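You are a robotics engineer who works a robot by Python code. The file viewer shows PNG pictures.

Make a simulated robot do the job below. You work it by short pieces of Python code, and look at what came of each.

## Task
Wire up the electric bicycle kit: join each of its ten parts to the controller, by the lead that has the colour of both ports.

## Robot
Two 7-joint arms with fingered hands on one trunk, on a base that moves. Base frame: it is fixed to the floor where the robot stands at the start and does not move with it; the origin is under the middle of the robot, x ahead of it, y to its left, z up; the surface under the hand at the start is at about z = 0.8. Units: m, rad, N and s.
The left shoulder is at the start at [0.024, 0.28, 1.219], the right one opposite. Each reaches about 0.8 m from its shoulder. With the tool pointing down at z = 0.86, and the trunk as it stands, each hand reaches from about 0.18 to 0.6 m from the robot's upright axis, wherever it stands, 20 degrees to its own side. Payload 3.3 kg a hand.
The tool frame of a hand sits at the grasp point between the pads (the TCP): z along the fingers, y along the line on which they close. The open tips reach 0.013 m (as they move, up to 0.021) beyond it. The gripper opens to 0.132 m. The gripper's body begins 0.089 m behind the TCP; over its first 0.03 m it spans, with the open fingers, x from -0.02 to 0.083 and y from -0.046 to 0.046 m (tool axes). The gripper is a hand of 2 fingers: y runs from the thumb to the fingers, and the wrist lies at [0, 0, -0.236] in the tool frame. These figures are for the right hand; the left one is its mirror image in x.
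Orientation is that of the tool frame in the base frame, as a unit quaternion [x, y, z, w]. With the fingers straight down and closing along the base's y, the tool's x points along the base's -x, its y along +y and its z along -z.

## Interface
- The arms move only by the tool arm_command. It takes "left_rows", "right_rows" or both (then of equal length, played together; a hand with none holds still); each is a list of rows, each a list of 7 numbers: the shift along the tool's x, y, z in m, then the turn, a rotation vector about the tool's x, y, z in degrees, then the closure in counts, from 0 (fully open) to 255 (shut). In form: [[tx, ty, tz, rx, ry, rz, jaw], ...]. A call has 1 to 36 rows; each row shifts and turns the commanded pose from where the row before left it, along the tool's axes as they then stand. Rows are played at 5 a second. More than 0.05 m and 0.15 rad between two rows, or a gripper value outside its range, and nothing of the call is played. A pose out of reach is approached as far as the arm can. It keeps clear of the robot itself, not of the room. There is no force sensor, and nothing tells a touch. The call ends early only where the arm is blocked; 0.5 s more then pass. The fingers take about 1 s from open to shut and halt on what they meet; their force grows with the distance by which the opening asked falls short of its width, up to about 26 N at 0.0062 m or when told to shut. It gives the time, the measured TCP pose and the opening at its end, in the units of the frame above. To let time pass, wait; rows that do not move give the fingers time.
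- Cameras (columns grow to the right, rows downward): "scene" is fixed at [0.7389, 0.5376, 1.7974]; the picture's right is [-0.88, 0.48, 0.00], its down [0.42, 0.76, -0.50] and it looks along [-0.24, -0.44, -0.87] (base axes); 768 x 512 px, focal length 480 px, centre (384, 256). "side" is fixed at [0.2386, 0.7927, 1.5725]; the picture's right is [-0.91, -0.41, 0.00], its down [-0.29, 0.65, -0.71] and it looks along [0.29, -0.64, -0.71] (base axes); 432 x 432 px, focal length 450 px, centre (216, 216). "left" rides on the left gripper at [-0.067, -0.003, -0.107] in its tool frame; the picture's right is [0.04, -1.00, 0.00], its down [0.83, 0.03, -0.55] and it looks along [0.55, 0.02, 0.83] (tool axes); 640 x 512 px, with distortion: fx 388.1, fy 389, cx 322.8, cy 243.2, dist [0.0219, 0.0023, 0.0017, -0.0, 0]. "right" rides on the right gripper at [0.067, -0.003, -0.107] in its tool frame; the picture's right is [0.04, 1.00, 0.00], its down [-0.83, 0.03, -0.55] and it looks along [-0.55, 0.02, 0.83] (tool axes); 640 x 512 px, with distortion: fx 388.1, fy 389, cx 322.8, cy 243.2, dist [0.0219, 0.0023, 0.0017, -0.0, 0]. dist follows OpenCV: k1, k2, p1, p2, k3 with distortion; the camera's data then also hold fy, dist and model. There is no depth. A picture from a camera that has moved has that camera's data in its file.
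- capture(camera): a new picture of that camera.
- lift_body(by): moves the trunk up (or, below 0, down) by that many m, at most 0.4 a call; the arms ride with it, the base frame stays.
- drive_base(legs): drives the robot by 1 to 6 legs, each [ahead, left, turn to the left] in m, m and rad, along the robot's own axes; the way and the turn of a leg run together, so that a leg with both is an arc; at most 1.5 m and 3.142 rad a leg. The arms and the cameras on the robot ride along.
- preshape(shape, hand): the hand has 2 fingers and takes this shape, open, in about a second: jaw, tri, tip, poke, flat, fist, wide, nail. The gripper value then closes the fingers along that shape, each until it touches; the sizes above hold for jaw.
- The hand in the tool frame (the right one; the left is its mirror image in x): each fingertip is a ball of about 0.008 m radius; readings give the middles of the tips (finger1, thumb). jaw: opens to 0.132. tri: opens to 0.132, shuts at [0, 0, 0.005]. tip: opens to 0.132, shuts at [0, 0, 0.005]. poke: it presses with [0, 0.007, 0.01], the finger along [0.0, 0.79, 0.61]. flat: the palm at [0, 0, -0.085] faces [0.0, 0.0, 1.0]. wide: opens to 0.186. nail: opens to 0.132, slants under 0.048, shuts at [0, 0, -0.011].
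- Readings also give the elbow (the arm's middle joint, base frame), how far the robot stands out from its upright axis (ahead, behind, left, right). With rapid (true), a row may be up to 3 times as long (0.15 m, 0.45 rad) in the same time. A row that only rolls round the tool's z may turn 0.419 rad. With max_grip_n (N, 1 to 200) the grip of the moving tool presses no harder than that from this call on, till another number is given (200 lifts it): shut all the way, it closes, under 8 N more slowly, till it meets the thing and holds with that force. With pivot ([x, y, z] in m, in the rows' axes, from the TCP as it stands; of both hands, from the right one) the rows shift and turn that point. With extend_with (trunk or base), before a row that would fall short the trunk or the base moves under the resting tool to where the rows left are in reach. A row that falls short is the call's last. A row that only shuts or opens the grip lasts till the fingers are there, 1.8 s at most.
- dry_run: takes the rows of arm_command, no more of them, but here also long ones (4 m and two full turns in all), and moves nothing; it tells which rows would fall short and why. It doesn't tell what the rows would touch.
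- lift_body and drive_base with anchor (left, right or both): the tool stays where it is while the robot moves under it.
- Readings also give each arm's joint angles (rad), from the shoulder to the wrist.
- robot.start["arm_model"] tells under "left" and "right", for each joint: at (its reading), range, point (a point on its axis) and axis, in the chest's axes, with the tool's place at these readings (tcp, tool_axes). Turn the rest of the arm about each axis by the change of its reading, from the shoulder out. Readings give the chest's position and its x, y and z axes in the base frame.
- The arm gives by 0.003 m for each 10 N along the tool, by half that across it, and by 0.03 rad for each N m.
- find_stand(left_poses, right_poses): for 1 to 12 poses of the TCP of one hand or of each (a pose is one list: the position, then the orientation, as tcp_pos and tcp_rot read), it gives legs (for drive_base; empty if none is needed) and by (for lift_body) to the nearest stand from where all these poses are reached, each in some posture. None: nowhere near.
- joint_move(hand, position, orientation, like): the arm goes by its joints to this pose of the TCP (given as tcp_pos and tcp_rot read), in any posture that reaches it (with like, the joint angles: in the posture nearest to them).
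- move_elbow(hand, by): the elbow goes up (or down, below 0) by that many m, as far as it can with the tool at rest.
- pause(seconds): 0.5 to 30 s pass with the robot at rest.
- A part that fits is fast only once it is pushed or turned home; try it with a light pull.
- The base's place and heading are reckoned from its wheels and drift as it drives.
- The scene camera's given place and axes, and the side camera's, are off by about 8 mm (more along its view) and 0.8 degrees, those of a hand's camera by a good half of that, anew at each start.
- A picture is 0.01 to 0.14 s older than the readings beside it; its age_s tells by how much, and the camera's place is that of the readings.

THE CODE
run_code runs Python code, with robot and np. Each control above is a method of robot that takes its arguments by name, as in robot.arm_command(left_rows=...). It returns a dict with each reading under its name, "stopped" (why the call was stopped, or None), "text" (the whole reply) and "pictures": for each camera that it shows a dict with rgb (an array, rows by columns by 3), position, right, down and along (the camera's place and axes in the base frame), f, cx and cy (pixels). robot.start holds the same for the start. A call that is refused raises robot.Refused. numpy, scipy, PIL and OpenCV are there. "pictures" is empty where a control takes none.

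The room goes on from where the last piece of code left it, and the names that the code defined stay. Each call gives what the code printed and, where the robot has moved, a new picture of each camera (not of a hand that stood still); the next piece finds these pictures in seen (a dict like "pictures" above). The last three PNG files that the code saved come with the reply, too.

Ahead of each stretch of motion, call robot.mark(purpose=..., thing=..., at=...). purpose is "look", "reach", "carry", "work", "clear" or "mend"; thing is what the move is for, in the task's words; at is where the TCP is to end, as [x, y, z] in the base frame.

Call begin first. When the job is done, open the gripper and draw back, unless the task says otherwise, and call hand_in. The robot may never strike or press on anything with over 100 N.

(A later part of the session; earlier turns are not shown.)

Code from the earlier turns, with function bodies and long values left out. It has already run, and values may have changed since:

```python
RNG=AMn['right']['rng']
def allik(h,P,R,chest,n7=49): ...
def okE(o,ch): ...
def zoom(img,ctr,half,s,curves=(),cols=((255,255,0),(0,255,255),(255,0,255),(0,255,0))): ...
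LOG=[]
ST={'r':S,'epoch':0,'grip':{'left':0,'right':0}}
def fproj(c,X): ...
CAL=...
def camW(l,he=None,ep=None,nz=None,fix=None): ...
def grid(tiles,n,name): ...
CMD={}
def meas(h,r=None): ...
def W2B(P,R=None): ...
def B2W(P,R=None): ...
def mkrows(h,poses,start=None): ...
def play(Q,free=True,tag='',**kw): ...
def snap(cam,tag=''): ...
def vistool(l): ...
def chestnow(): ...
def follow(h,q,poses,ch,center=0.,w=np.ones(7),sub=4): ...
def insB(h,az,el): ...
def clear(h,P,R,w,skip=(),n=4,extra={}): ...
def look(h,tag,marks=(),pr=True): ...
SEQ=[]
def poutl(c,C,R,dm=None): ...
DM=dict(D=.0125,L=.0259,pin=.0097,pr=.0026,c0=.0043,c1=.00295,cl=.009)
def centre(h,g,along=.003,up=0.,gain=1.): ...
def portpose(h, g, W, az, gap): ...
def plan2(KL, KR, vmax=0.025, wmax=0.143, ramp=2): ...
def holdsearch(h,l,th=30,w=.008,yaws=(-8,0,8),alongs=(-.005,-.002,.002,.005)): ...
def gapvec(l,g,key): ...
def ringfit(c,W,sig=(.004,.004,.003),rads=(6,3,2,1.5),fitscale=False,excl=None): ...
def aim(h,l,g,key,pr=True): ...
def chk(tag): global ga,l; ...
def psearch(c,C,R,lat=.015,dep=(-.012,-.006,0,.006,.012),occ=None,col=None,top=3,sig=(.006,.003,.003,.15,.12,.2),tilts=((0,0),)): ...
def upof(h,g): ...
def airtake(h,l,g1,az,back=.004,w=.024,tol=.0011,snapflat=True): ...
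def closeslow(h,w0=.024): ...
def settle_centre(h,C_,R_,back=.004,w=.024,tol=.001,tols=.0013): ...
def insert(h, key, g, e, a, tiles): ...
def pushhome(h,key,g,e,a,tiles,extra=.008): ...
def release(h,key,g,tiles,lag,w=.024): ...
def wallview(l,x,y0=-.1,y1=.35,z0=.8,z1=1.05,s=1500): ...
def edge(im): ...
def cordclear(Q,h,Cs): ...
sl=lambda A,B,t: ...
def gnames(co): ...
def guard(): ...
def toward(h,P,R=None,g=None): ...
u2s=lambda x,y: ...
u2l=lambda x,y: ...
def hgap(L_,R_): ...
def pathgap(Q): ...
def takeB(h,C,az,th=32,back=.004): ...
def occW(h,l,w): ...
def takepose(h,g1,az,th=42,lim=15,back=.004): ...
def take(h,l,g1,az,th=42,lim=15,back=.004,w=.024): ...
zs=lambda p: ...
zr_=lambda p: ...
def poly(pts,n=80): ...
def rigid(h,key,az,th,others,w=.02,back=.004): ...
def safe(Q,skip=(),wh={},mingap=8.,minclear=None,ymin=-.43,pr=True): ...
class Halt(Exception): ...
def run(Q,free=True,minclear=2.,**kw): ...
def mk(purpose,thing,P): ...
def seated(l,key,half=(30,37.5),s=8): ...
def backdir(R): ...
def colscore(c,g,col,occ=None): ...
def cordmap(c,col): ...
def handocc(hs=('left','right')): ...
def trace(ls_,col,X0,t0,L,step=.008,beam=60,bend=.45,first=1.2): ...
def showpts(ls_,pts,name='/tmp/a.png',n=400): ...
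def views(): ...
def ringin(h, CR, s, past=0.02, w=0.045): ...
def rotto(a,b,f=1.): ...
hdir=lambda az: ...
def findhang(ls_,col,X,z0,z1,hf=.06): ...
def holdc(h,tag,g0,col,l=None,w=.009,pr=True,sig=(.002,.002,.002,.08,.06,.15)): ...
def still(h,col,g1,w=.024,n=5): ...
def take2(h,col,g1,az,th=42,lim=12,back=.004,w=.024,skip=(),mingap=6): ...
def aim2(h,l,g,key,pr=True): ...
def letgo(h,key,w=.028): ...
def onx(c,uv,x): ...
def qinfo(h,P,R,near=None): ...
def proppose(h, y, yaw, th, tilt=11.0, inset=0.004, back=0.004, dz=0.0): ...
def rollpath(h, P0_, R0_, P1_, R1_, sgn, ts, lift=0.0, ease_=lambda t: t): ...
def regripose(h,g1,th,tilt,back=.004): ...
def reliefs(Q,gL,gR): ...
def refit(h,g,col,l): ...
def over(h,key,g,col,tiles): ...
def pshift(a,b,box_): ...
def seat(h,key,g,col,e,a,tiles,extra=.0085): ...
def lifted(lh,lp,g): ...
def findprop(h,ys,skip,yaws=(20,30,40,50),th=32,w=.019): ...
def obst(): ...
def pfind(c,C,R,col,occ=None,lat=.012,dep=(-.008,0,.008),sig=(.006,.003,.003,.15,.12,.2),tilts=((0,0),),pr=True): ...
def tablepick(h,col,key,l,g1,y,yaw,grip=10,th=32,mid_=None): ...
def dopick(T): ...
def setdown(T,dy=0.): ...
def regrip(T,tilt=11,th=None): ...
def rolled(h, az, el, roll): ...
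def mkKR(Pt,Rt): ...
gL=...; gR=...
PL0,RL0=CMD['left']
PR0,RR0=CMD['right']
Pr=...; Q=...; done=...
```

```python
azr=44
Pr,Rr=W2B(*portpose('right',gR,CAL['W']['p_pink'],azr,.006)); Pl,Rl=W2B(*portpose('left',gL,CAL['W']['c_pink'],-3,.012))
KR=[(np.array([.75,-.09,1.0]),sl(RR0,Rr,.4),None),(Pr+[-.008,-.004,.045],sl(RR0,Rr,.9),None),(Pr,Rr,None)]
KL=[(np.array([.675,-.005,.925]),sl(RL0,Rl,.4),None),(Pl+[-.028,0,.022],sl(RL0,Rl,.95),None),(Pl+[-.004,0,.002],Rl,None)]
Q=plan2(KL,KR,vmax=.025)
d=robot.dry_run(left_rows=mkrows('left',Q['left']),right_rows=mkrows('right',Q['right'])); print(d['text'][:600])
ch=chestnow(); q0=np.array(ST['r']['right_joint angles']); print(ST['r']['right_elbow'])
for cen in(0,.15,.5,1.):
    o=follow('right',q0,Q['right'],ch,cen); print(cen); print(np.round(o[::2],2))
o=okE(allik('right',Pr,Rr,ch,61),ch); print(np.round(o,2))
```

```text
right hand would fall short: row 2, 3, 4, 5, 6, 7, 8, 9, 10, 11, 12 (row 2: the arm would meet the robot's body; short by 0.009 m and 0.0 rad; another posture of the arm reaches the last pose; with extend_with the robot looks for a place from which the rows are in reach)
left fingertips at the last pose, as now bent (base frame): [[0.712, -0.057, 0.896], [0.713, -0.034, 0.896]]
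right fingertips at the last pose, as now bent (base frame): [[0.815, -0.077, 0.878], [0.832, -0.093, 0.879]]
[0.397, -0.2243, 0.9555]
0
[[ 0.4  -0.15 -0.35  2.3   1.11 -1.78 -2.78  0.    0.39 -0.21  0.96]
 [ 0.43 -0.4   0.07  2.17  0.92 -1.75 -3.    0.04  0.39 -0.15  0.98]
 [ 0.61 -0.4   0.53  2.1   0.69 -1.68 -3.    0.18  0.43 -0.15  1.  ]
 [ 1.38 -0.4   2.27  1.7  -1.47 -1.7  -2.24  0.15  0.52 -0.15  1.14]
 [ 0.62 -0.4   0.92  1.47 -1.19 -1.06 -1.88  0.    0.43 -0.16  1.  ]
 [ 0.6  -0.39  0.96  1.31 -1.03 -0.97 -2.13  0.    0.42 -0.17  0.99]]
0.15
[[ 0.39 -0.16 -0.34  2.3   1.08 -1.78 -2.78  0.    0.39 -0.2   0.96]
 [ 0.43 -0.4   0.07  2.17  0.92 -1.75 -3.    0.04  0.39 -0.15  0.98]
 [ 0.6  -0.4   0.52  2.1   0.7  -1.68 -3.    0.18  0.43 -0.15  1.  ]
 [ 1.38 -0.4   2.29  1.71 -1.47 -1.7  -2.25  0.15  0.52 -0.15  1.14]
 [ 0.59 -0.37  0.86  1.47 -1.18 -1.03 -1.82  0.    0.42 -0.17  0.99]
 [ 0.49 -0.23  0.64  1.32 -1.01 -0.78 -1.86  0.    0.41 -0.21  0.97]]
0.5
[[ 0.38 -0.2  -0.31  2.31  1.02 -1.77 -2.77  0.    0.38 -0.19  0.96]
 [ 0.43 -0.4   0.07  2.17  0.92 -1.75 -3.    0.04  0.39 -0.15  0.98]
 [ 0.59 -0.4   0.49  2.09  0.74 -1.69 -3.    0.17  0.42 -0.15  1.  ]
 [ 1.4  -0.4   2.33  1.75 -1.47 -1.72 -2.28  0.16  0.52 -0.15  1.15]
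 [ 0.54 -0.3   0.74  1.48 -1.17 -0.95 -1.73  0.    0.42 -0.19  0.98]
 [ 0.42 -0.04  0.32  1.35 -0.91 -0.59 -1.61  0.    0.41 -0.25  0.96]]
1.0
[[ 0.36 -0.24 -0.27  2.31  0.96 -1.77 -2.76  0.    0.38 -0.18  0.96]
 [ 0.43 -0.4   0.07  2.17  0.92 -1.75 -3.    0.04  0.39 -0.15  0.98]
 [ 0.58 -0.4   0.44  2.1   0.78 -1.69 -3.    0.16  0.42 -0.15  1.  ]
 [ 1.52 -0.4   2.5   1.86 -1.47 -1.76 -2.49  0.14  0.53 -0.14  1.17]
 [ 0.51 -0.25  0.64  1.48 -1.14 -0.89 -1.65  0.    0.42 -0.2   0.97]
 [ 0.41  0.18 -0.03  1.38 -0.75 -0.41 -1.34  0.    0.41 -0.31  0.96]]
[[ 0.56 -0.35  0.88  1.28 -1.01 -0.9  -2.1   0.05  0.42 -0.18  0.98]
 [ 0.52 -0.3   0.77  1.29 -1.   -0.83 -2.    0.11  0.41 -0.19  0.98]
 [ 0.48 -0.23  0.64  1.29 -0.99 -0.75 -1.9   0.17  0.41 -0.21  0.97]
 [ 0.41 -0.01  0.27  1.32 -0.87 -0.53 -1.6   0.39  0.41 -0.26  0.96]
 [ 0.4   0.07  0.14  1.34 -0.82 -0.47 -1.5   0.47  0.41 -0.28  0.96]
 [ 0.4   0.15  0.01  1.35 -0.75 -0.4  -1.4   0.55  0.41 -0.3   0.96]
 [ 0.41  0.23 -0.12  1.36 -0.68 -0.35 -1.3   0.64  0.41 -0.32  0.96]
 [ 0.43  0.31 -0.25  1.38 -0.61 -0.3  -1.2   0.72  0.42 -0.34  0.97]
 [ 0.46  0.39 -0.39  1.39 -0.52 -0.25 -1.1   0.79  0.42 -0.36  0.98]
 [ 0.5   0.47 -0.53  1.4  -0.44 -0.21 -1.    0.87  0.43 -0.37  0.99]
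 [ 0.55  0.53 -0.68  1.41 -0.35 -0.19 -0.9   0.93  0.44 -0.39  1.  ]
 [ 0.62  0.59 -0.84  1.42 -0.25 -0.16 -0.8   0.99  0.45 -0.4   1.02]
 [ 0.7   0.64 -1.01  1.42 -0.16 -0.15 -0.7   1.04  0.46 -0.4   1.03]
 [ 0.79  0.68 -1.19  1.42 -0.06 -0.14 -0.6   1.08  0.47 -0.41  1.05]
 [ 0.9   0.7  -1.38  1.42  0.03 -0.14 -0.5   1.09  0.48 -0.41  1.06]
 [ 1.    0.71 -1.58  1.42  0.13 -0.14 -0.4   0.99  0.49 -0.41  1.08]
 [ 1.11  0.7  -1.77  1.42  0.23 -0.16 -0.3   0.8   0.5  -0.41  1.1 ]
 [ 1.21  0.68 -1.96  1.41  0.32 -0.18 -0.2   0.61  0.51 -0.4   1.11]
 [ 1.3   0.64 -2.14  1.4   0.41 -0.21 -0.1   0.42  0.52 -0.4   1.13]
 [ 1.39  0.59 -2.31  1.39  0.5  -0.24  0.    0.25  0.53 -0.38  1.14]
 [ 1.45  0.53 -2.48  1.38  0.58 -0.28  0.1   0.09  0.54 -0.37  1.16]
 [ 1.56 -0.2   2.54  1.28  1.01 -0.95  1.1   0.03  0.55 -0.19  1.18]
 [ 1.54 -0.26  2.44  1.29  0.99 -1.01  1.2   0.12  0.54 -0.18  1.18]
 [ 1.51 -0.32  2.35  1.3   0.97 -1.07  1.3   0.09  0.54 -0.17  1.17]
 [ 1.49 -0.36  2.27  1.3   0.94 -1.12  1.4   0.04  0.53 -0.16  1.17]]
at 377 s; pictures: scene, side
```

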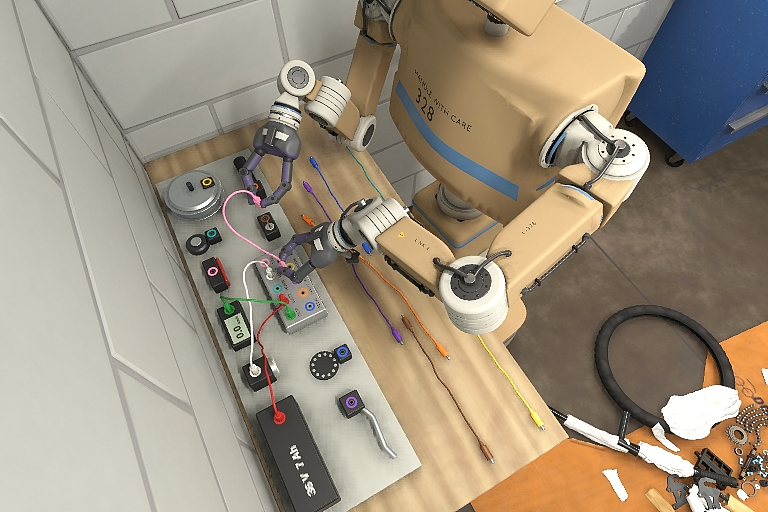

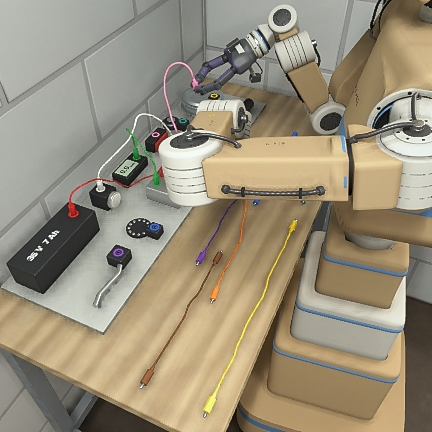

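```python
o=okE(allik('right',PR0,RR0,ch,61),ch); print(np.round(o[::2],2))
res=[]
for az1,el1 in ((20,21),(10,21),(25,10),(15,10),(30,15),(5,15),(20,30)):
  for P1 in ([.73,-.07,1.0],[.74,-.10,1.0],[.72,-.10,.99],[.74,-.06,1.02]):
    R1=insB('right',az1,el1)
    KR=[(np.array(P1),R1,None),(Pr+[-.008,-.004,.045],sl(R1,Rr,.75),None),(Pr,Rr,None)]
    Q=plan2(KL,KR,vmax=.025); o=follow('right',q0,Q['right'],ch,.1); m=np.minimum(o[:,:7]-RNG[:,0],RNG[:,1]-o[:,:7])
    res.append((round(m.min(),2),round(o[:,7].max(),4),az1,el1,P1,len(o),np.round(o[-1,:7],2).tolist()))
for r_ in sorted(res,reverse=True)[:10]: print(r_)
```

```text
[[ 0.48  0.05 -0.58  2.34  1.35 -1.79 -2.7   0.12  0.42 -0.25  0.97]]
(np.float64(0.17), np.float64(0.0), 10, 21, [0.74, -0.06, 1.02], 13, [1.06, 0.7, -1.68, 1.42, 0.18, -0.15, -0.35])
(np.float64(0.16), np.float64(0.0), 10, 21, [0.74, -0.1, 1.0], 13, [1.24, 0.66, -2.02, 1.4, 0.35, -0.19, -0.17])
(np.float64(0.16), np.float64(0.0), 10, 21, [0.73, -0.07, 1.0], 13, [1.33, 0.62, -2.2, 1.39, 0.44, -0.22, -0.07])
(np.float64(0.12), np.float64(0.0), 20, 30, [0.73, -0.07, 1.0], 12, [0.41, -0.0, 0.25, 1.32, -0.87, -0.53, -1.59])
(np.float64(0.09), np.float64(0.0), 20, 30, [0.74, -0.06, 1.02], 12, [0.41, -0.03, 0.29, 1.31, -0.88, -0.55, -1.62])
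(np.float64(0.06), np.float64(0.0), 20, 30, [0.72, -0.1, 0.99], 12, [0.41, -0.01, 0.27, 1.32, -0.87, -0.54, -1.6])
(np.float64(0.03), np.float64(0.0), 20, 30, [0.74, -0.1, 1.0], 12, [0.42, -0.06, 0.34, 1.31, -0.9, -0.58, -1.66])
(np.float64(0.02), np.float64(0.0), 5, 15, [0.74, -0.06, 1.02], 14, [1.41, 0.56, -2.39, 1.38, 0.54, -0.26, 0.05])
(np.float64(0.0), np.float64(0.6153), 25, 10, [0.73, -0.07, 1.0], 12, [0.52, -0.29, 0.76, 1.28, -1.0, -0.82, -1.99])
(np.float64(0.0), np.float64(0.6139), 25, 10, [0.74, -0.1, 1.0], 12, [0.52, -0.29, 0.75, 1.28, -1.0, -0.82, -1.99])
at 377 s; pictures: none, as the robot has not moved
```

```python
def dry(Q):
    n=len(next(iter(Q.values())))
    d=robot.dry_run(**{h+'_rows':mkrows(h,q[:36]) for h,q in Q.items()}); t=d['text']; ok='every row is in reach' in t
    if not ok: print(t[:330])
    return ok
done=False
for az1,el1,P1 in ((10,21,[.74,-.10,1.0]),(12,23,[.735,-.10,1.0]),(10,21,[.74,-.08,1.01]),(14,26,[.735,-.09,1.0])):
    R1=insB('right',az1,el1)
    KR=[(np.array(P1),R1,None),(Pr+[-.008,-.004,.045],sl(R1,Rr,.85),None),(Pr,Rr,None)]
    KL=[(np.array([.678,.012,.925]),sl(RL0,Rl,.2),None),(Pl+[-.028,.004,.022],sl(RL0,Rl,.9),None),(Pl+[-.004,0,.002],Rl,None)]
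    Q=plan2(KL,KR,vmax=.025); a,b=reliefs(Q,gL,gR); print('relief dist max',np.round(np.linalg.norm(a-b,axis=1).max(),3))
    if safe(Q,minclear=1) and dry(Q): done=True; break
print(done)
if done:
    mk('carry','pink lead',Pr); run(Q,pr=False,minclear=1); SEQ.clear(); tiles=[]
    gR,eR,aR,lR=over('right','p_pink',gR,'pink',tiles); gL,eL,aL,lL=over('left','c_pink',gL,'pink',tiles); grid(tiles,2,'/tmp/a.png')
```

```text
relief dist max 0.158
left n13 margin 0.14(q2) end [1.11, -0.27, -1.54, 1.19, -0.55, -1.28, 0.39] elbow y 0.21..0.34 z>1.09 clear ((12.2, 'c_white.cord', 'tknuck'), 12)
right n13 margin 0.16(q4) end [1.25, 0.65, -2.05, 1.4, 0.36, -0.19, -0.15] elbow y -0.42..-0.22 z>0.95 clear ((21.0, 'tail', 'fball'), 12)
arm gap 0.071 hand gap ((38.4, 'fnail', 'fmid'), 12)
right hand would fall short: row 4 (row 4: the arm can't take that pose from this posture; short by 0.013 m and 0.105 rad; another posture of the arm reaches the last pose; with extend_with the robot looks for a place from which the rows are in reach)
left fingertips at the last pose, as now bent (base frame): [[0.712, -0.057, 0
relief dist max 0.156
left n13 margin 0.14(q2) end [1.11, -0.27, -1.54, 1.19, -0.55, -1.28, 0.39] elbow y 0.21..0.34 z>1.09 clear ((12.2, 'c_white.cord', 'tknuck'), 12)
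right n13 margin 0.16(q4) end [1.01, 0.7, -1.6, 1.42, 0.14, -0.15, -0.39] elbow y -0.44..-0.22 z>0.95 clear ((21.0, 'tail', 'fball'), 12)
arm gap 0.072 hand gap ((38.4, 'fnail', 'fmid'), 12)
UNSAFE ['right elbow at wall']
relief dist max 0.149
left n13 margin 0.14(q2) end [1.11, -0.27, -1.54, 1.19, -0.55, -1.28, 0.39] elbow y 0.21..0.34 z>1.09 clear ((12.2, 'c_white.cord', 'tknuck'), 12)
right n13 margin 0.16(q4) end [1.18, 0.68, -1.91, 1.41, 0.3, -0.17, -0.23] elbow y -0.42..-0.22 z>0.95 clear ((21.0, 'tail', 'fball'), 12)
arm gap 0.062 hand gap ((38.4, 'fnail', 'fmid'), 12)
True
left meas-cmd mm [ 1.1 -2.1  0.9] mrad [-5.1 -2.5  5. ] w 0.0155 q [1.02, -0.24, -1.51, 1.26, -0.27, -1.35, 0.09]
right meas-cmd mm [ 1.6 -0.   0.2] mrad [4.9 0.9 2.5] w 0.012 q [1.13, 0.7, -1.81, 1.44, 0.25, -0.18, -0.29]
over      up -1.3 side -2.5 along 0.2 theta 74.4 yaw 1.4 roll -1.8 (99/113) col 0.71 w 0.012
tip-port mm [-2.4 -2.6  8. ] tilt deg [-3.1 -4.8] ring 29 [-5.9 -8.5  1.7]
over      up 1.9 side -1.1 along 5.9 theta 56.2 yaw 1.0 roll -0.5 (79/112) col 1.00 w 0.0155
tip-port mm [-3.6 -1.4 14. ] tilt deg [-2.3  0.1] ring 113 [-0.2 -0.   0.1]
at 382 s; pictures: scene, right, left, side, a.png
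```

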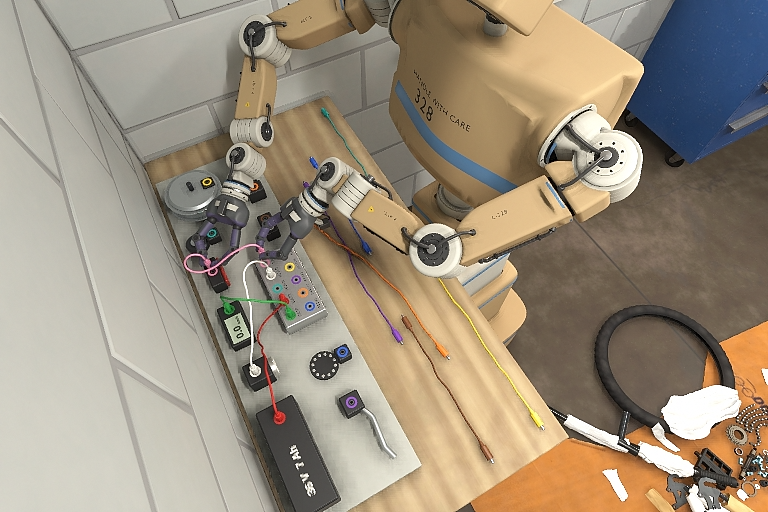

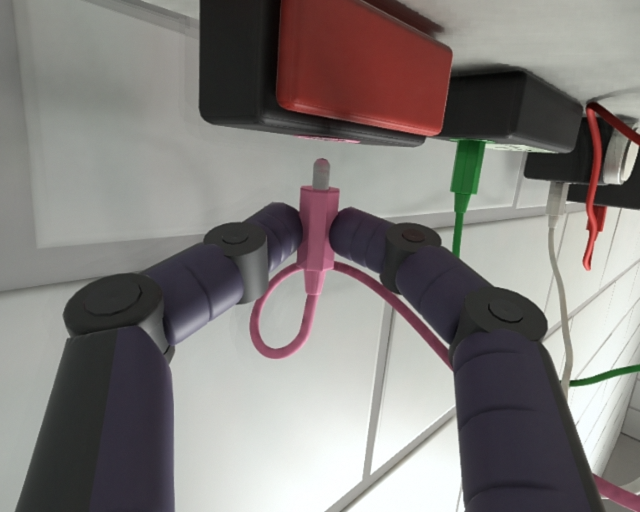

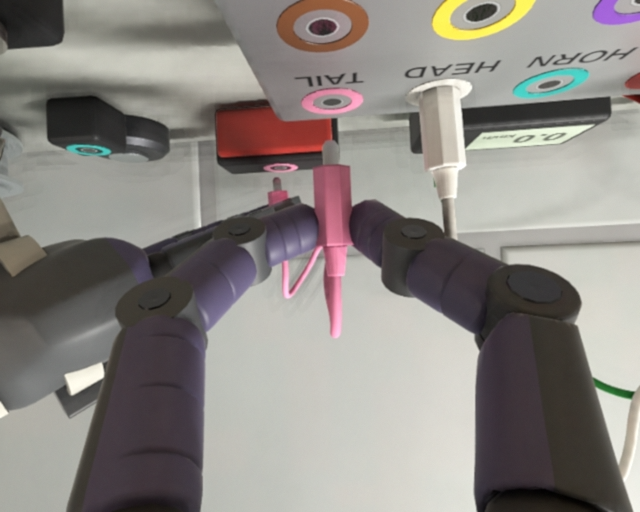

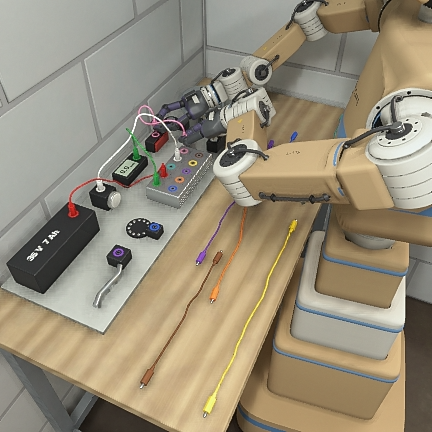

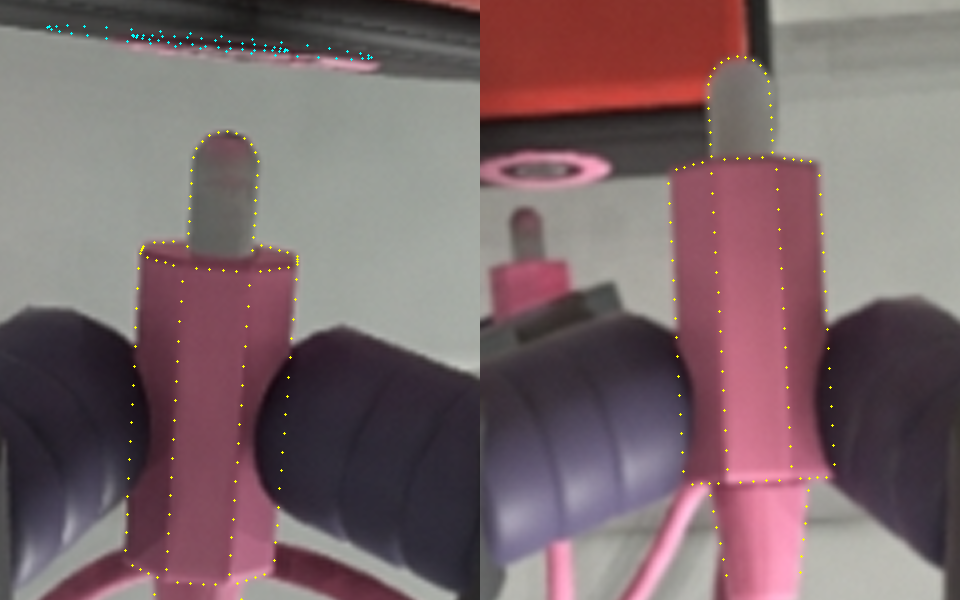

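```python
cL=camW(lL); cR=camW(lR); P,R=vistool(lR); tip=P+R@(gR['C']+gR['R'][:,2]*(DM['L']/2+DM['pin'])); W=CAL['W']['p_pink']
Cw=P+R@gR['C']; Rw=R@gR['R']
v=ringfit(cL,W); print(v['good'],np.round((v['X']-W)*1e3,1))
t1=zoom(cL['rgb'],fproj(cL,W+[0,0,.008]),25,14,[poutl(cL,Cw,Rw),v['pts'][::2],[fproj(cL,W)]])
circ=np.array([W+.0105*np.array([np.cos(t),np.sin(t),0]) for t in np.linspace(0,6.28,60)])
t2=zoom(cR['rgb'],fproj(cR,W+[0,0,.005]),50,7,[poutl(cR,Cw,Rw),fproj(cR,circ),[fproj(cR,W)]])
grid([t1,t2],2,'/tmp/a.png'); print(fproj(cL,tip),fproj(cL,W),fproj(cL,v['X']),fproj(cR,tip),fproj(cR,W),np.round(tip-W,4), list(lR['rings']), list(lL['rings']))
print(clear('right',P,R,.012,n=5))
```

```text
83 [-1.   0.3 -0.1]
[276.24708632 180.11677124] [280.41982747 168.05837558] [280.51466619 167.58431883] [321.72867832 157.88949871] [324.47064314 132.03141182] [-0.0024 -0.0026  0.008 ] [] ['c_brown', 'c_pink', 'c_teal']
[(22.3, 'tail', 'fball'), (27.4, 'plate', 'cam'), (27.6, 'keyblk', 'cam'), (28.7, 'horn', 'cam'), (37.4, 'table', 'cam')]
at 382 s; pictures: a.png
```

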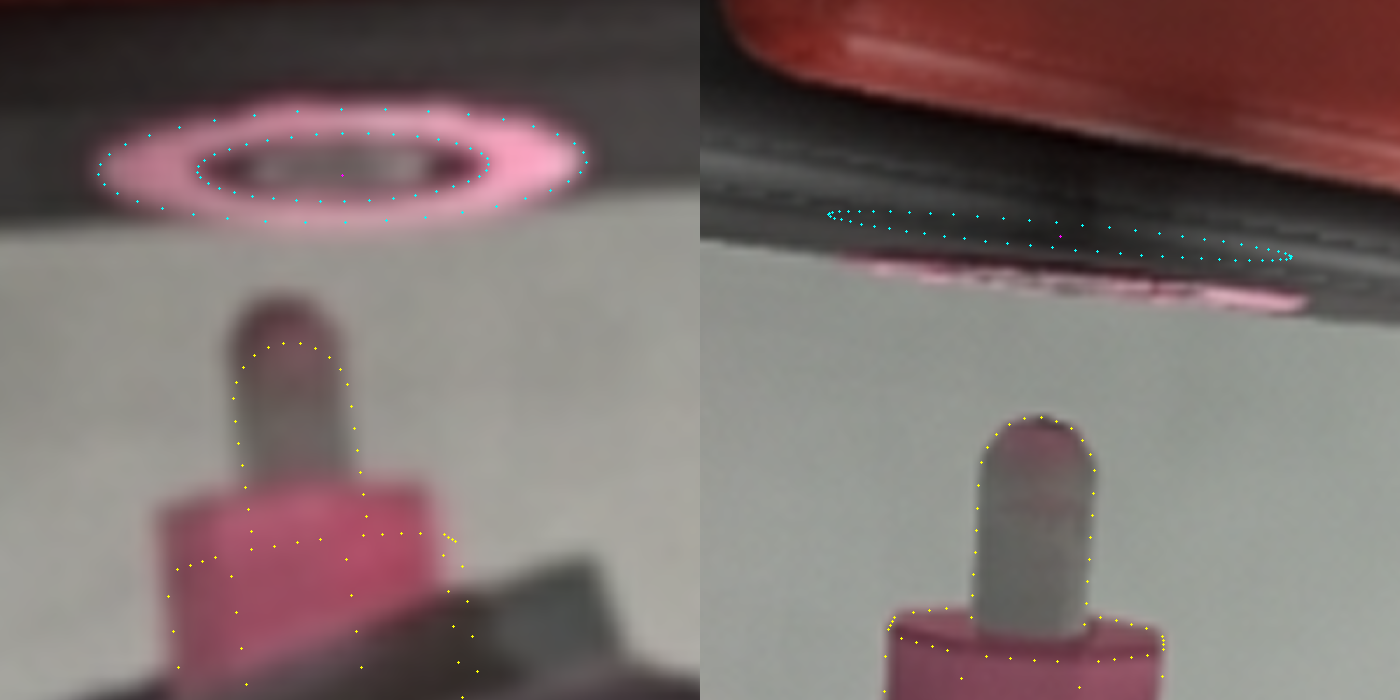

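```python
e=np.array([-.0011,-.0024,.006]); P,R=CMD['right']; mk('work','pink lead',P-e-[0,0,.0097])
play({'right':[(P-[e[0],e[1],0]+[0,0,-.0032],R,255.),(P-e+[0,0,-.0034],R,255.)]},free=False)
lR=look('right','entering',pr=False); lL2=look('left','entering',pr=False); gR=holdc('right','entering',gR,'pink',l=lR)
t1=zoom(lL2['c']['rgb'],(280,180),25,12); t2=zoom(lR['c']['rgb'],(322,185),50,6); grid([t1,t2],2,'/tmp/a.png')
```

```text
right meas-cmd mm [-0.3  0.4  1.8] mrad [5.1 0.  1. ] w 0.012 q [1.11, 0.68, -1.8, 1.4, 0.26, -0.16, -0.29]
entering  up -1.1 side -2.5 along 0.1 theta 75.3 yaw 1.0 roll -1.2 (96/113) col 0.75 w 0.012
at 382 s; pictures: scene, right, side, a.png
```

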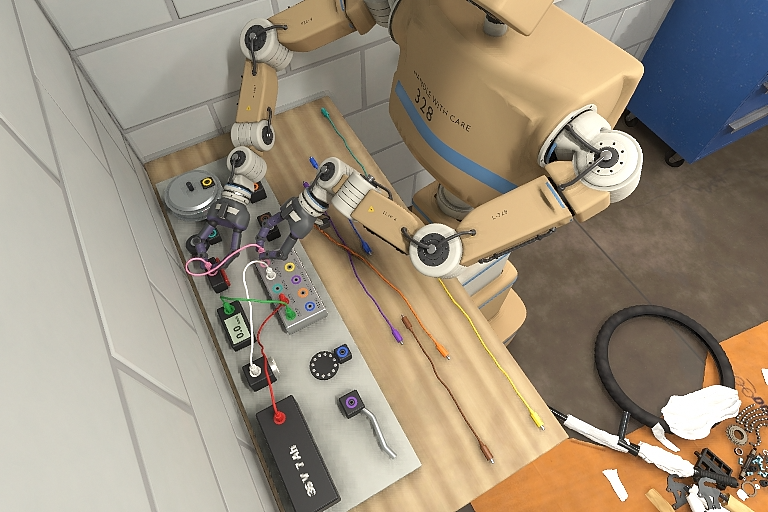

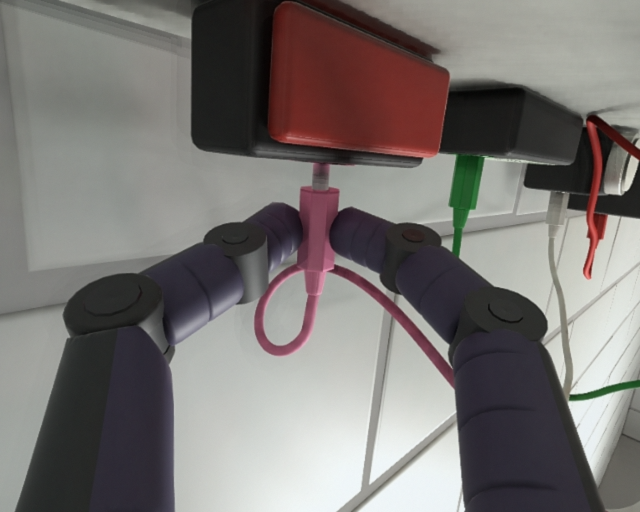

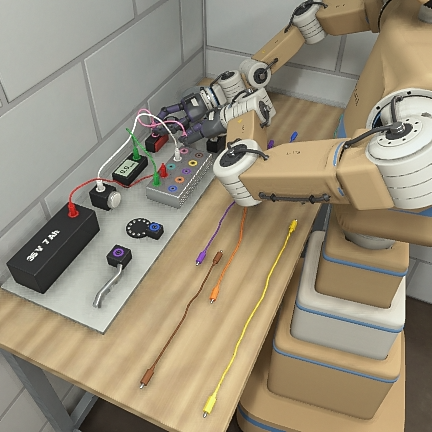

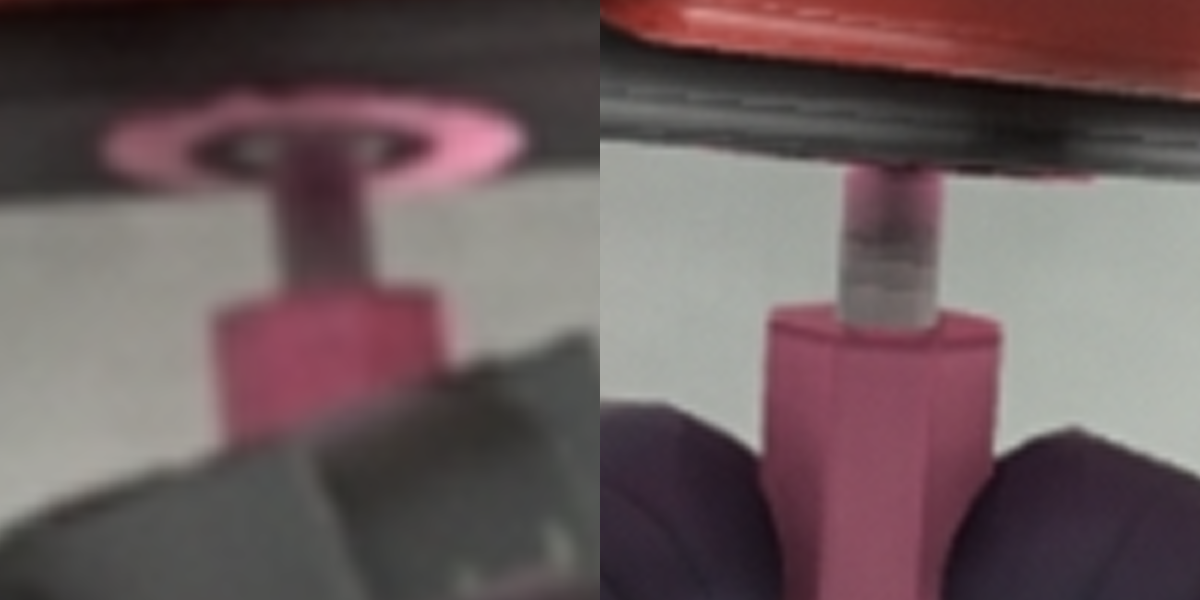

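```python
P,R=CMD['right']; off0=meas('right')[0]-P; z0=meas('right')[0][2]; lat=np.array([-.0011,-.0019,0]); d=.0075+.0065
play({'right':[(P+lat*min(1,(i+1)/2)+[0,0,-d*(i+1)/3],R,255.) for i in range(3)]},free=False)
lh=snap('right','home'); lhL=snap('left','home'); lag=meas('right')[0]-CMD['right'][0]-off0; print('lag',np.round(lag*1e3,1),'went',(meas('right')[0][2]-z0)*1e3)
tiles=[zoom(lhL['c']['rgb'],(280,180),25,12),zoom(lh['c']['rgb'],(322,205),50,6)]
print(clear('right',*B2W(*meas('right')),.012,n=3))
grid(tiles,2,'/tmp/a.png')
```

```text
right meas-cmd mm [0.9 0.8 6.1] mrad [10.  -7.6  1.8] w 0.0126 q [1.08, 0.66, -1.8, 1.36, 0.29, -0.13, -0.3]
lag [1.2 0.4 4.3] went -9.699999999999932
[(3.6, 'tail', 'fball'), (7.5, 'plate', 'cam'), (17.5, 'table', 'cam')]
at 383 s; pictures: scene, right, side, a.png
```

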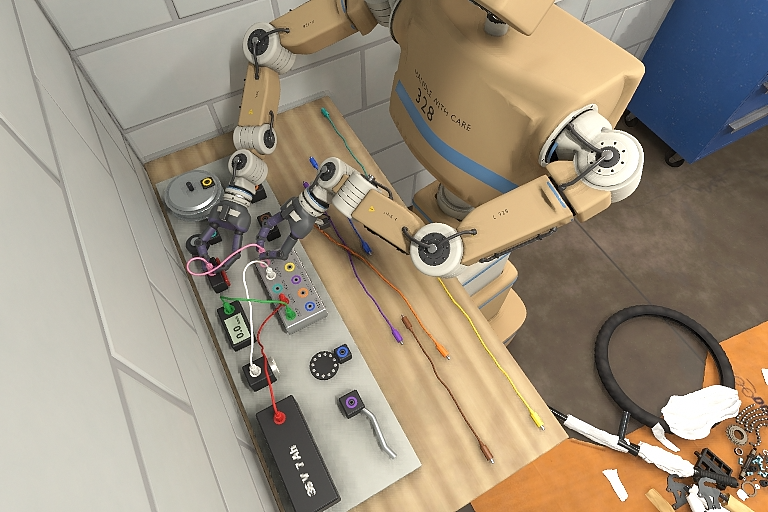

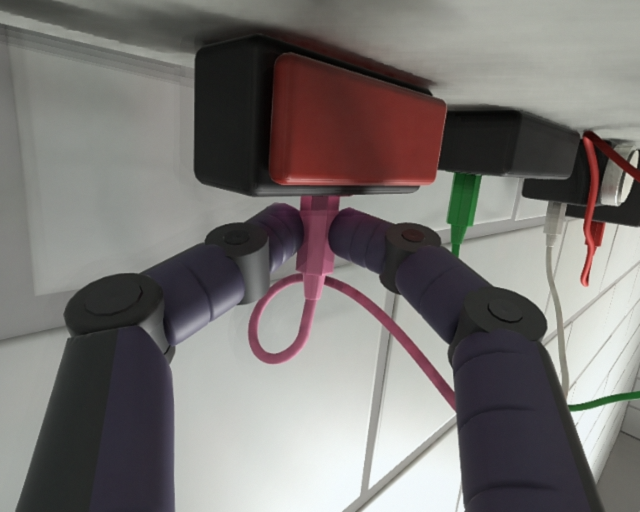

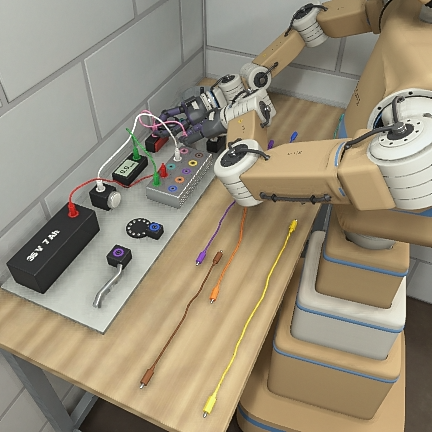

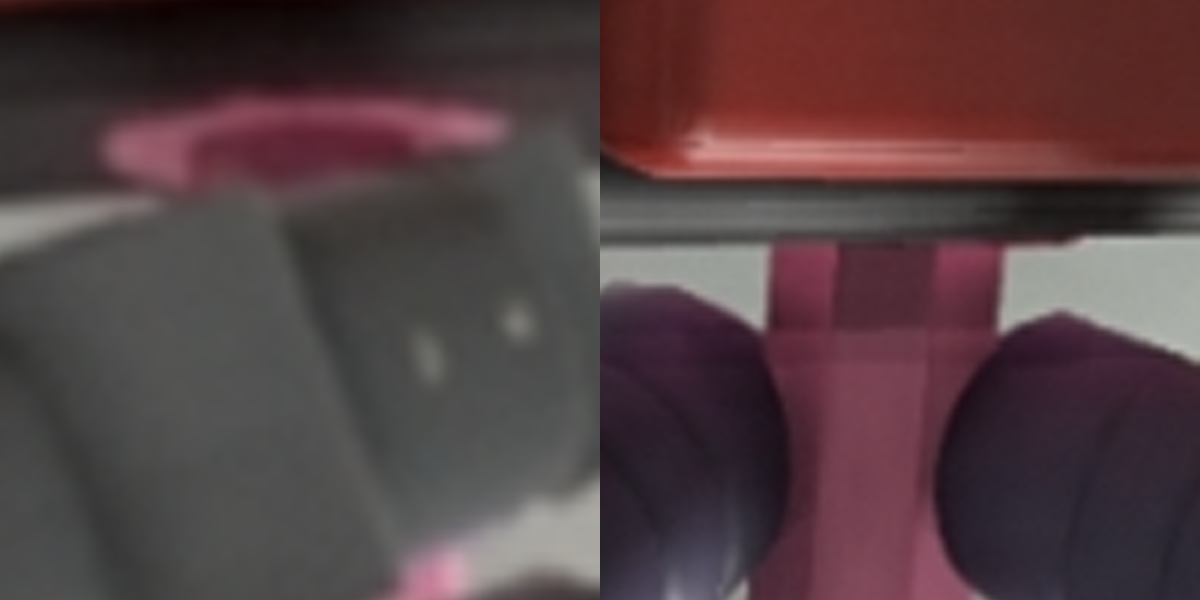

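```python
P,R=CMD['right']; lag[:2]*=.5
play({'right':[(P+lag*.6,R,255.),(P+lag+[0,0,.006],R,255.)]},free=False); pl=meas('right')[0]-CMD['right'][0]-off0; print('pull',np.round(pl*1e3,1))
lp=snap('right','pulled'); lpL=snap('left','pulled')
tiles=[zoom(lpL['c']['rgb'],(280,180),25,12),zoom(lp['c']['rgb'],(322,205),50,6)]; grid(tiles,2,'/tmp/a.png')
if pl[2]<-.0012:
    letgo('right','p_pink',.026); tiles=[]
    gL,eL,aL,lL=over('left','c_pink',gL,'pink',tiles); mk('work','pink lead',CMD['left'][0]-eL-[0,0,.0097])
    gL,eL,aL,ok=seat('left','c_pink',gL,'pink',eL,aL,tiles); print(ok); grid(tiles,len(tiles),'/tmp/b.png')
```

```text
right meas-cmd mm [ 1.4 -0.  -2.9] mrad [0.5 4.1 0.9] w 0.0126 q [1.09, 0.68, -1.8, 1.39, 0.26, -0.15, -0.3]
pull [ 1.7 -0.4 -4.7]
right meas-cmd mm [ 1.6 -0.4  0.5] mrad [ 4.7 -1.9  2.1] w 0.0254 q [1.09, 0.67, -1.8, 1.38, 0.27, -0.15, -0.3]
over      up 2.3 side -1.1 along 5.8 theta 55.4 yaw 0.7 roll -0.5 (77/114) col 1.00 w 0.0155
tip-port mm [-3.6 -1.6 14.1] tilt deg [-1.5  0.3] ring 131 [-0.2  0.   0.1]
left meas-cmd mm [ 0.7 -1.   1.3] mrad [-4.2 -4.7  8.4] w 0.0155 q [1.03, -0.24, -1.56, 1.21, -0.23, -1.3, 0.11]
entering  up 1.6 side -1.0 along 5.2 theta 52.4 yaw 0.9 roll -0.9 (81/110) col 0.97 w 0.0155
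tip-port mm [ 4.  -0.1 -2.3] tilt deg [ 1.6 -0.3] ring 62 [-1.6  0.1  0.7]
False
at 386 s; pictures: scene, right, left, side, a.png, b.png
```

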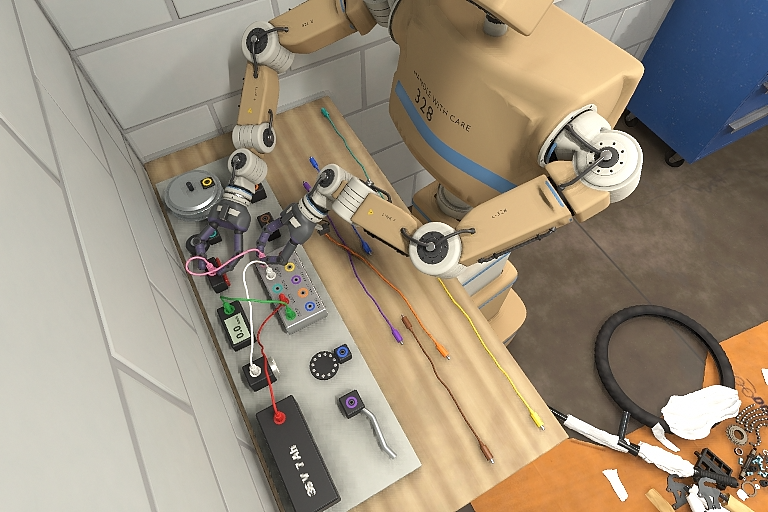

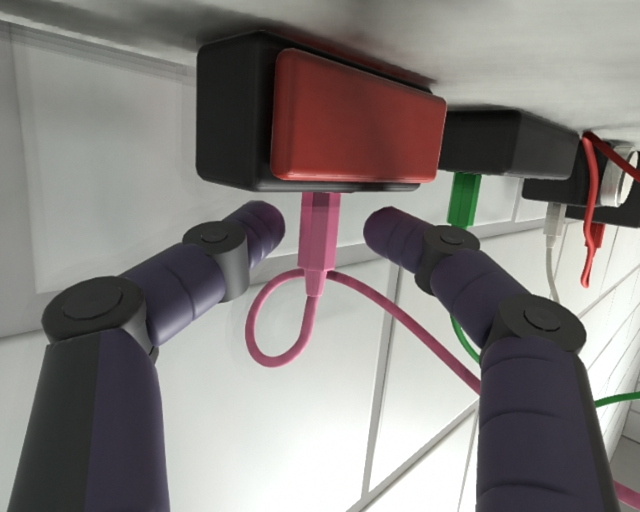

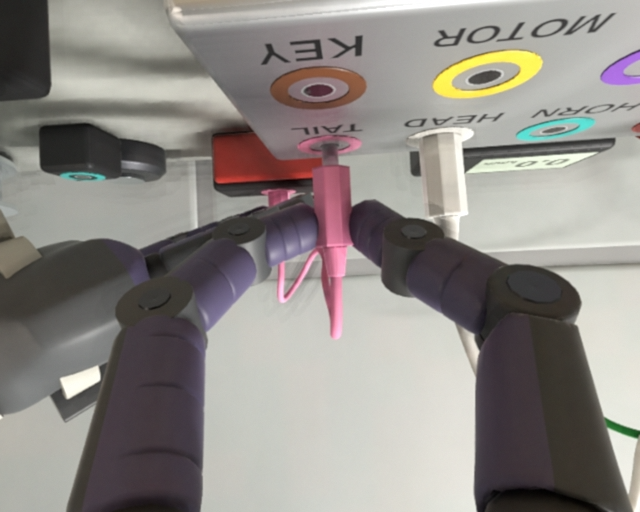

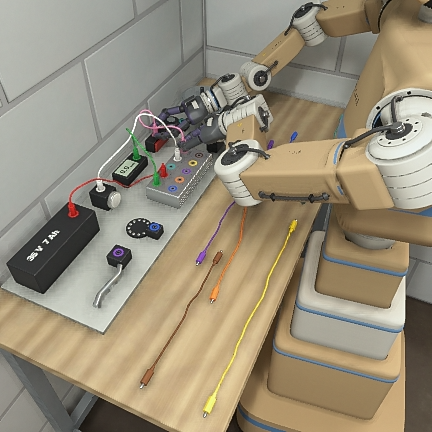

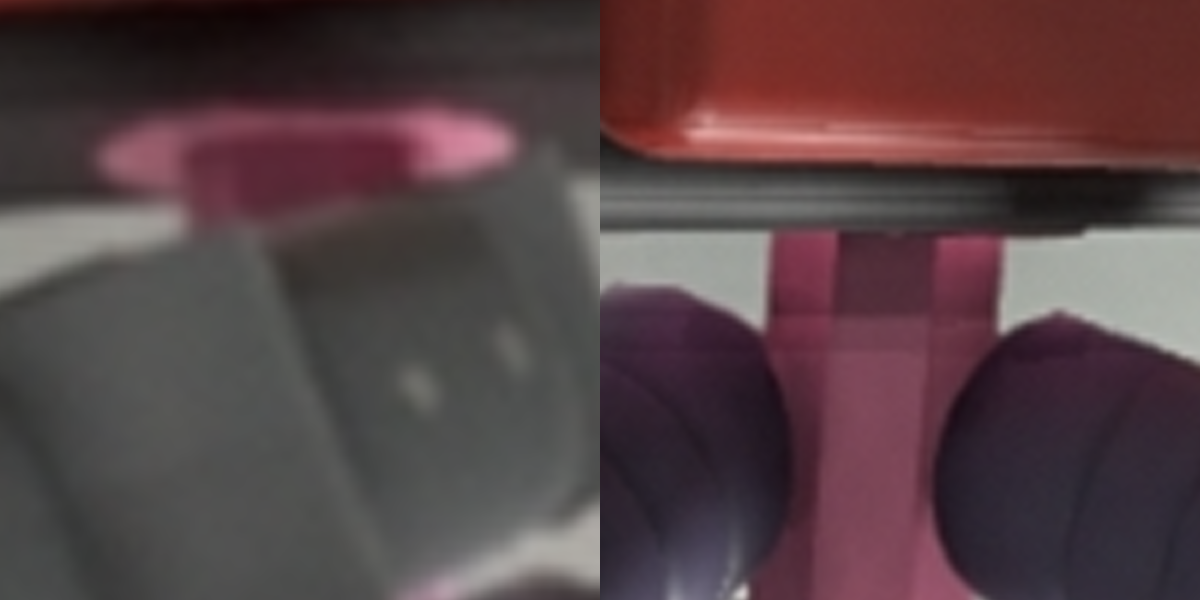

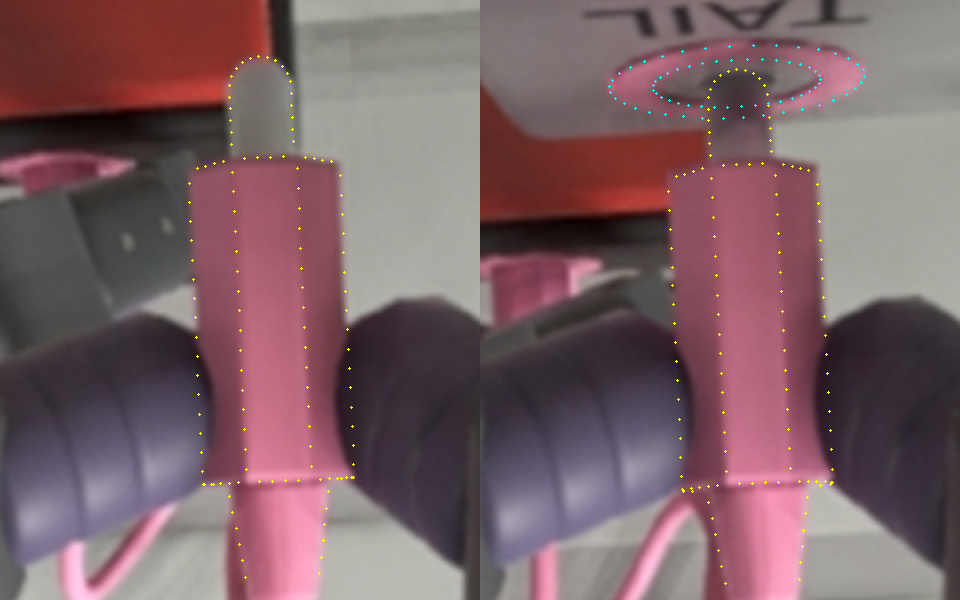

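```python
def home(h,key,g,col,e,a,tiles,extra=.0085,lat=None,probe=False):
    gi=g; z0=meas(h)[0][2]; e0=e[2]; P,R=CMD[h]; d=DM['pin']+e[2]+extra; off0=meas(h)[0]-P
    if lat is None: lat=np.r_[np.clip(a[:2],-.05,.05)*.012-e[:2]*.3,0]
    rows=[(P+lat*min(1,(i+1)/2)+[0,0,-d*(i+1)/3],R,255.) for i in range(3)]
    if probe:
        play({h:[(P+lat*.5-[0,0,.004],R,255.)]},free=False); lg=meas(h)[0]-CMD[h][0]-off0; l=look(h,'probe',pr=False); g=holdc(h,'probe',g,col,l=l); e_,a_=aim(h,l,g,key); tiles.append(g['tile']); print('probe lag',np.round(lg*1e3,1))
        if lg[2]>.002 or e_[2]>e0-.002: return g,e_,a_,False
        rows=rows[1:]
    play({h:rows},free=False)
    lh=look(h,'home',pr=False); g=holdc(h,'home',g,col,l=lh); e,a=aim(h,lh,g,key); tiles.append(zoom(lh['c']['rgb'],(327,212),(48,60),5)); lag=meas(h)[0]-CMD[h][0]-off0; dep=e0+meas(h)[0][2]-z0; print('lag',np.round(lag*1e3,1),'depth by arm %.1f'%(dep*1e3))
    if dep>-.0092 or (e[2]>-.0083 and g['good']>55): return g,e,a,False
    P,R=CMD[h]; lag[:2]*=.5; play({h:[(P+lag*.6,R,255.),(P+lag+[0,0,.0045],R,255.)]},free=False); pl=(meas(h)[0]-CMD[h][0]-off0); print('pull',np.round(pl*1e3,1))
    lp=snap(h,'pulled'); tiles.append(zoom(lp['c']['rgb'],(327,212),(48,60),5)); d=lifted(lh,lp,gi)
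    return gi,e,a,bool(abs(d)<.7 and pl[2]<-.0012)
tiles=[]
gL,eL,aL,ok=home('left','c_pink',gL,'pink',np.array([.001,0,-.0022]),np.array([0,0,-1.]),tiles,probe=True); print(ok); grid(tiles,len(tiles),'/tmp/b.png')
```

```text
left meas-cmd mm [ 0.9 -0.9  5.3] mrad [-4.1 -2.   4. ] w 0.0155 q [1.02, -0.24, -1.56, 1.21, -0.24, -1.3, 0.1]
probe     up 0.5 side -0.9 along 5.9 theta 56.6 yaw 0.7 roll -2.2 (82/124) col 0.99 w 0.0155
tip-port mm [ 2.6 -0.2 -2.8] tilt deg [-2.6  0. ] ring 56 [-1.5  0.1  0.6]
probe lag [0.1 0.1 4. ]
False
at 386 s; pictures: scene, side, b.png
```

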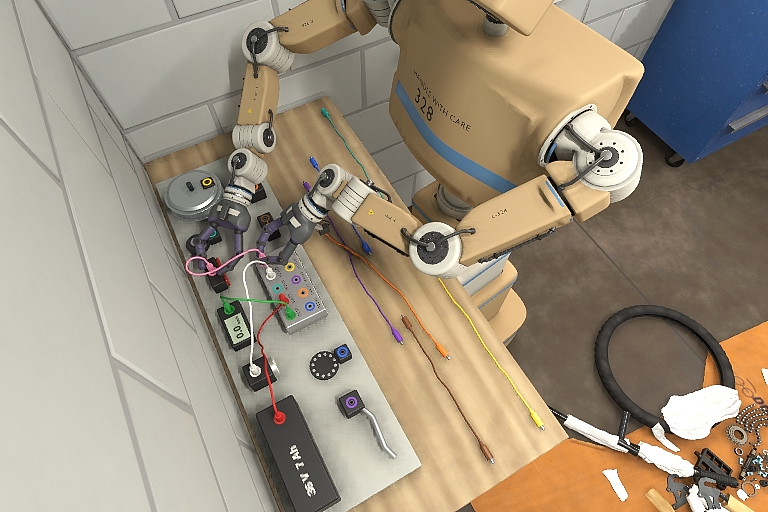

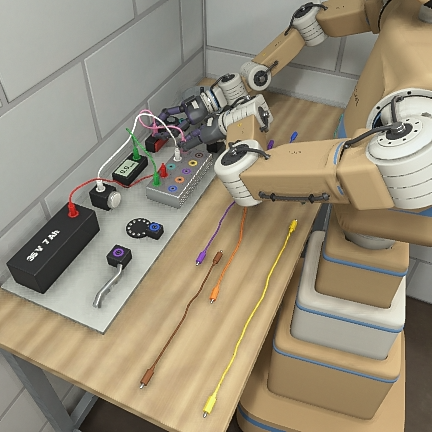

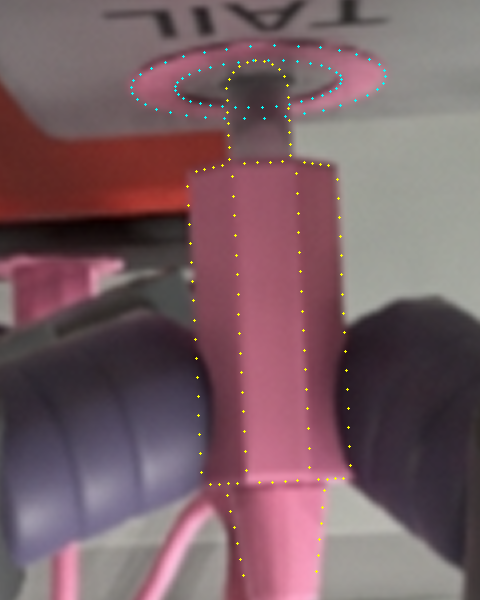

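```python
print(ST['r']['text'][:900])
l=look('left','again',pr=False); print(np.round(meas('left')[0]-CMD['left'][0],4))
r=robot.capture(camera='left'); print({k:v for k,v in r.items() if k not in('pictures',)} if len(r)<6 else r.get('left_tcp_pos'), r['pictures']['left']['position'], lL['c']['position'], LOG[-2]['c']['position'],LOG[-3]['c']['position'])
grid([zoom(l['c']['rgb'],(330,190),(60,75),4),zoom(LOG[-2]['c']['rgb'],(330,190),(60,75),4)],2,'/tmp/a.png')
print(hgap((*CMD['left'],.0155),(*CMD['right'],.026)))
```

```text
t: 386.1
left_tcp_pos: [0.7141, -0.0455, 0.8812]
left_tcp_rot: [0.891, -0.024, 0.454, 0.005]
left_width: 0.0155
left_shape: jaw
left_fingertips: [[0.0004, 0.0104, 0.0034], [-0.0001, -0.0133, 0.0029]]
left_joint angles: [1.025, -0.239, -1.559, 1.206, -0.236, -1.297, 0.105]
left_elbow: [0.4395, 0.2174, 1.0645]
left hand out of reach, approached as far as the arm can: row 1 (row 1: the arm would meet the robot's body; short by 0.004 m and 0.0 rad)
right_tcp_pos: [0.8197, -0.0839, 0.8632]
right_tcp_rot: [-0.321, 0.759, 0.194, 0.531]
right_width: 0.0261
right_shape: jaw
right_fingertips: [[0.0006, 0.0203, 0.0057], [0.0006, -0.022, 0.0042]]
right_joint angles: [1.091, 0.674, -1.798, 1.381, 0.271, -0.147, -0.298]
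right_elbow: [0.5042, -0.4054, 1.0897]
left joints allow a turn about the tool's z of: [0.0, 0.0]
trunk travel left (down, up): [-0.496, 0.265]
robot x, y, heading: [0.2115, -0.0001, 0
[ 0.0009 -0.0009  0.0053]
{'stopped': None, 'text': 'taken', 'taken': ''} [ 0.5886 -0.0364  0.8892] [ 0.5848 -0.0379  0.9058] [ 0.5886 -0.0364  0.8892] [ 0.5886 -0.0365  0.8892]
(27.9, 'fnail', 'fmid')
at 386 s; pictures: a.png
```

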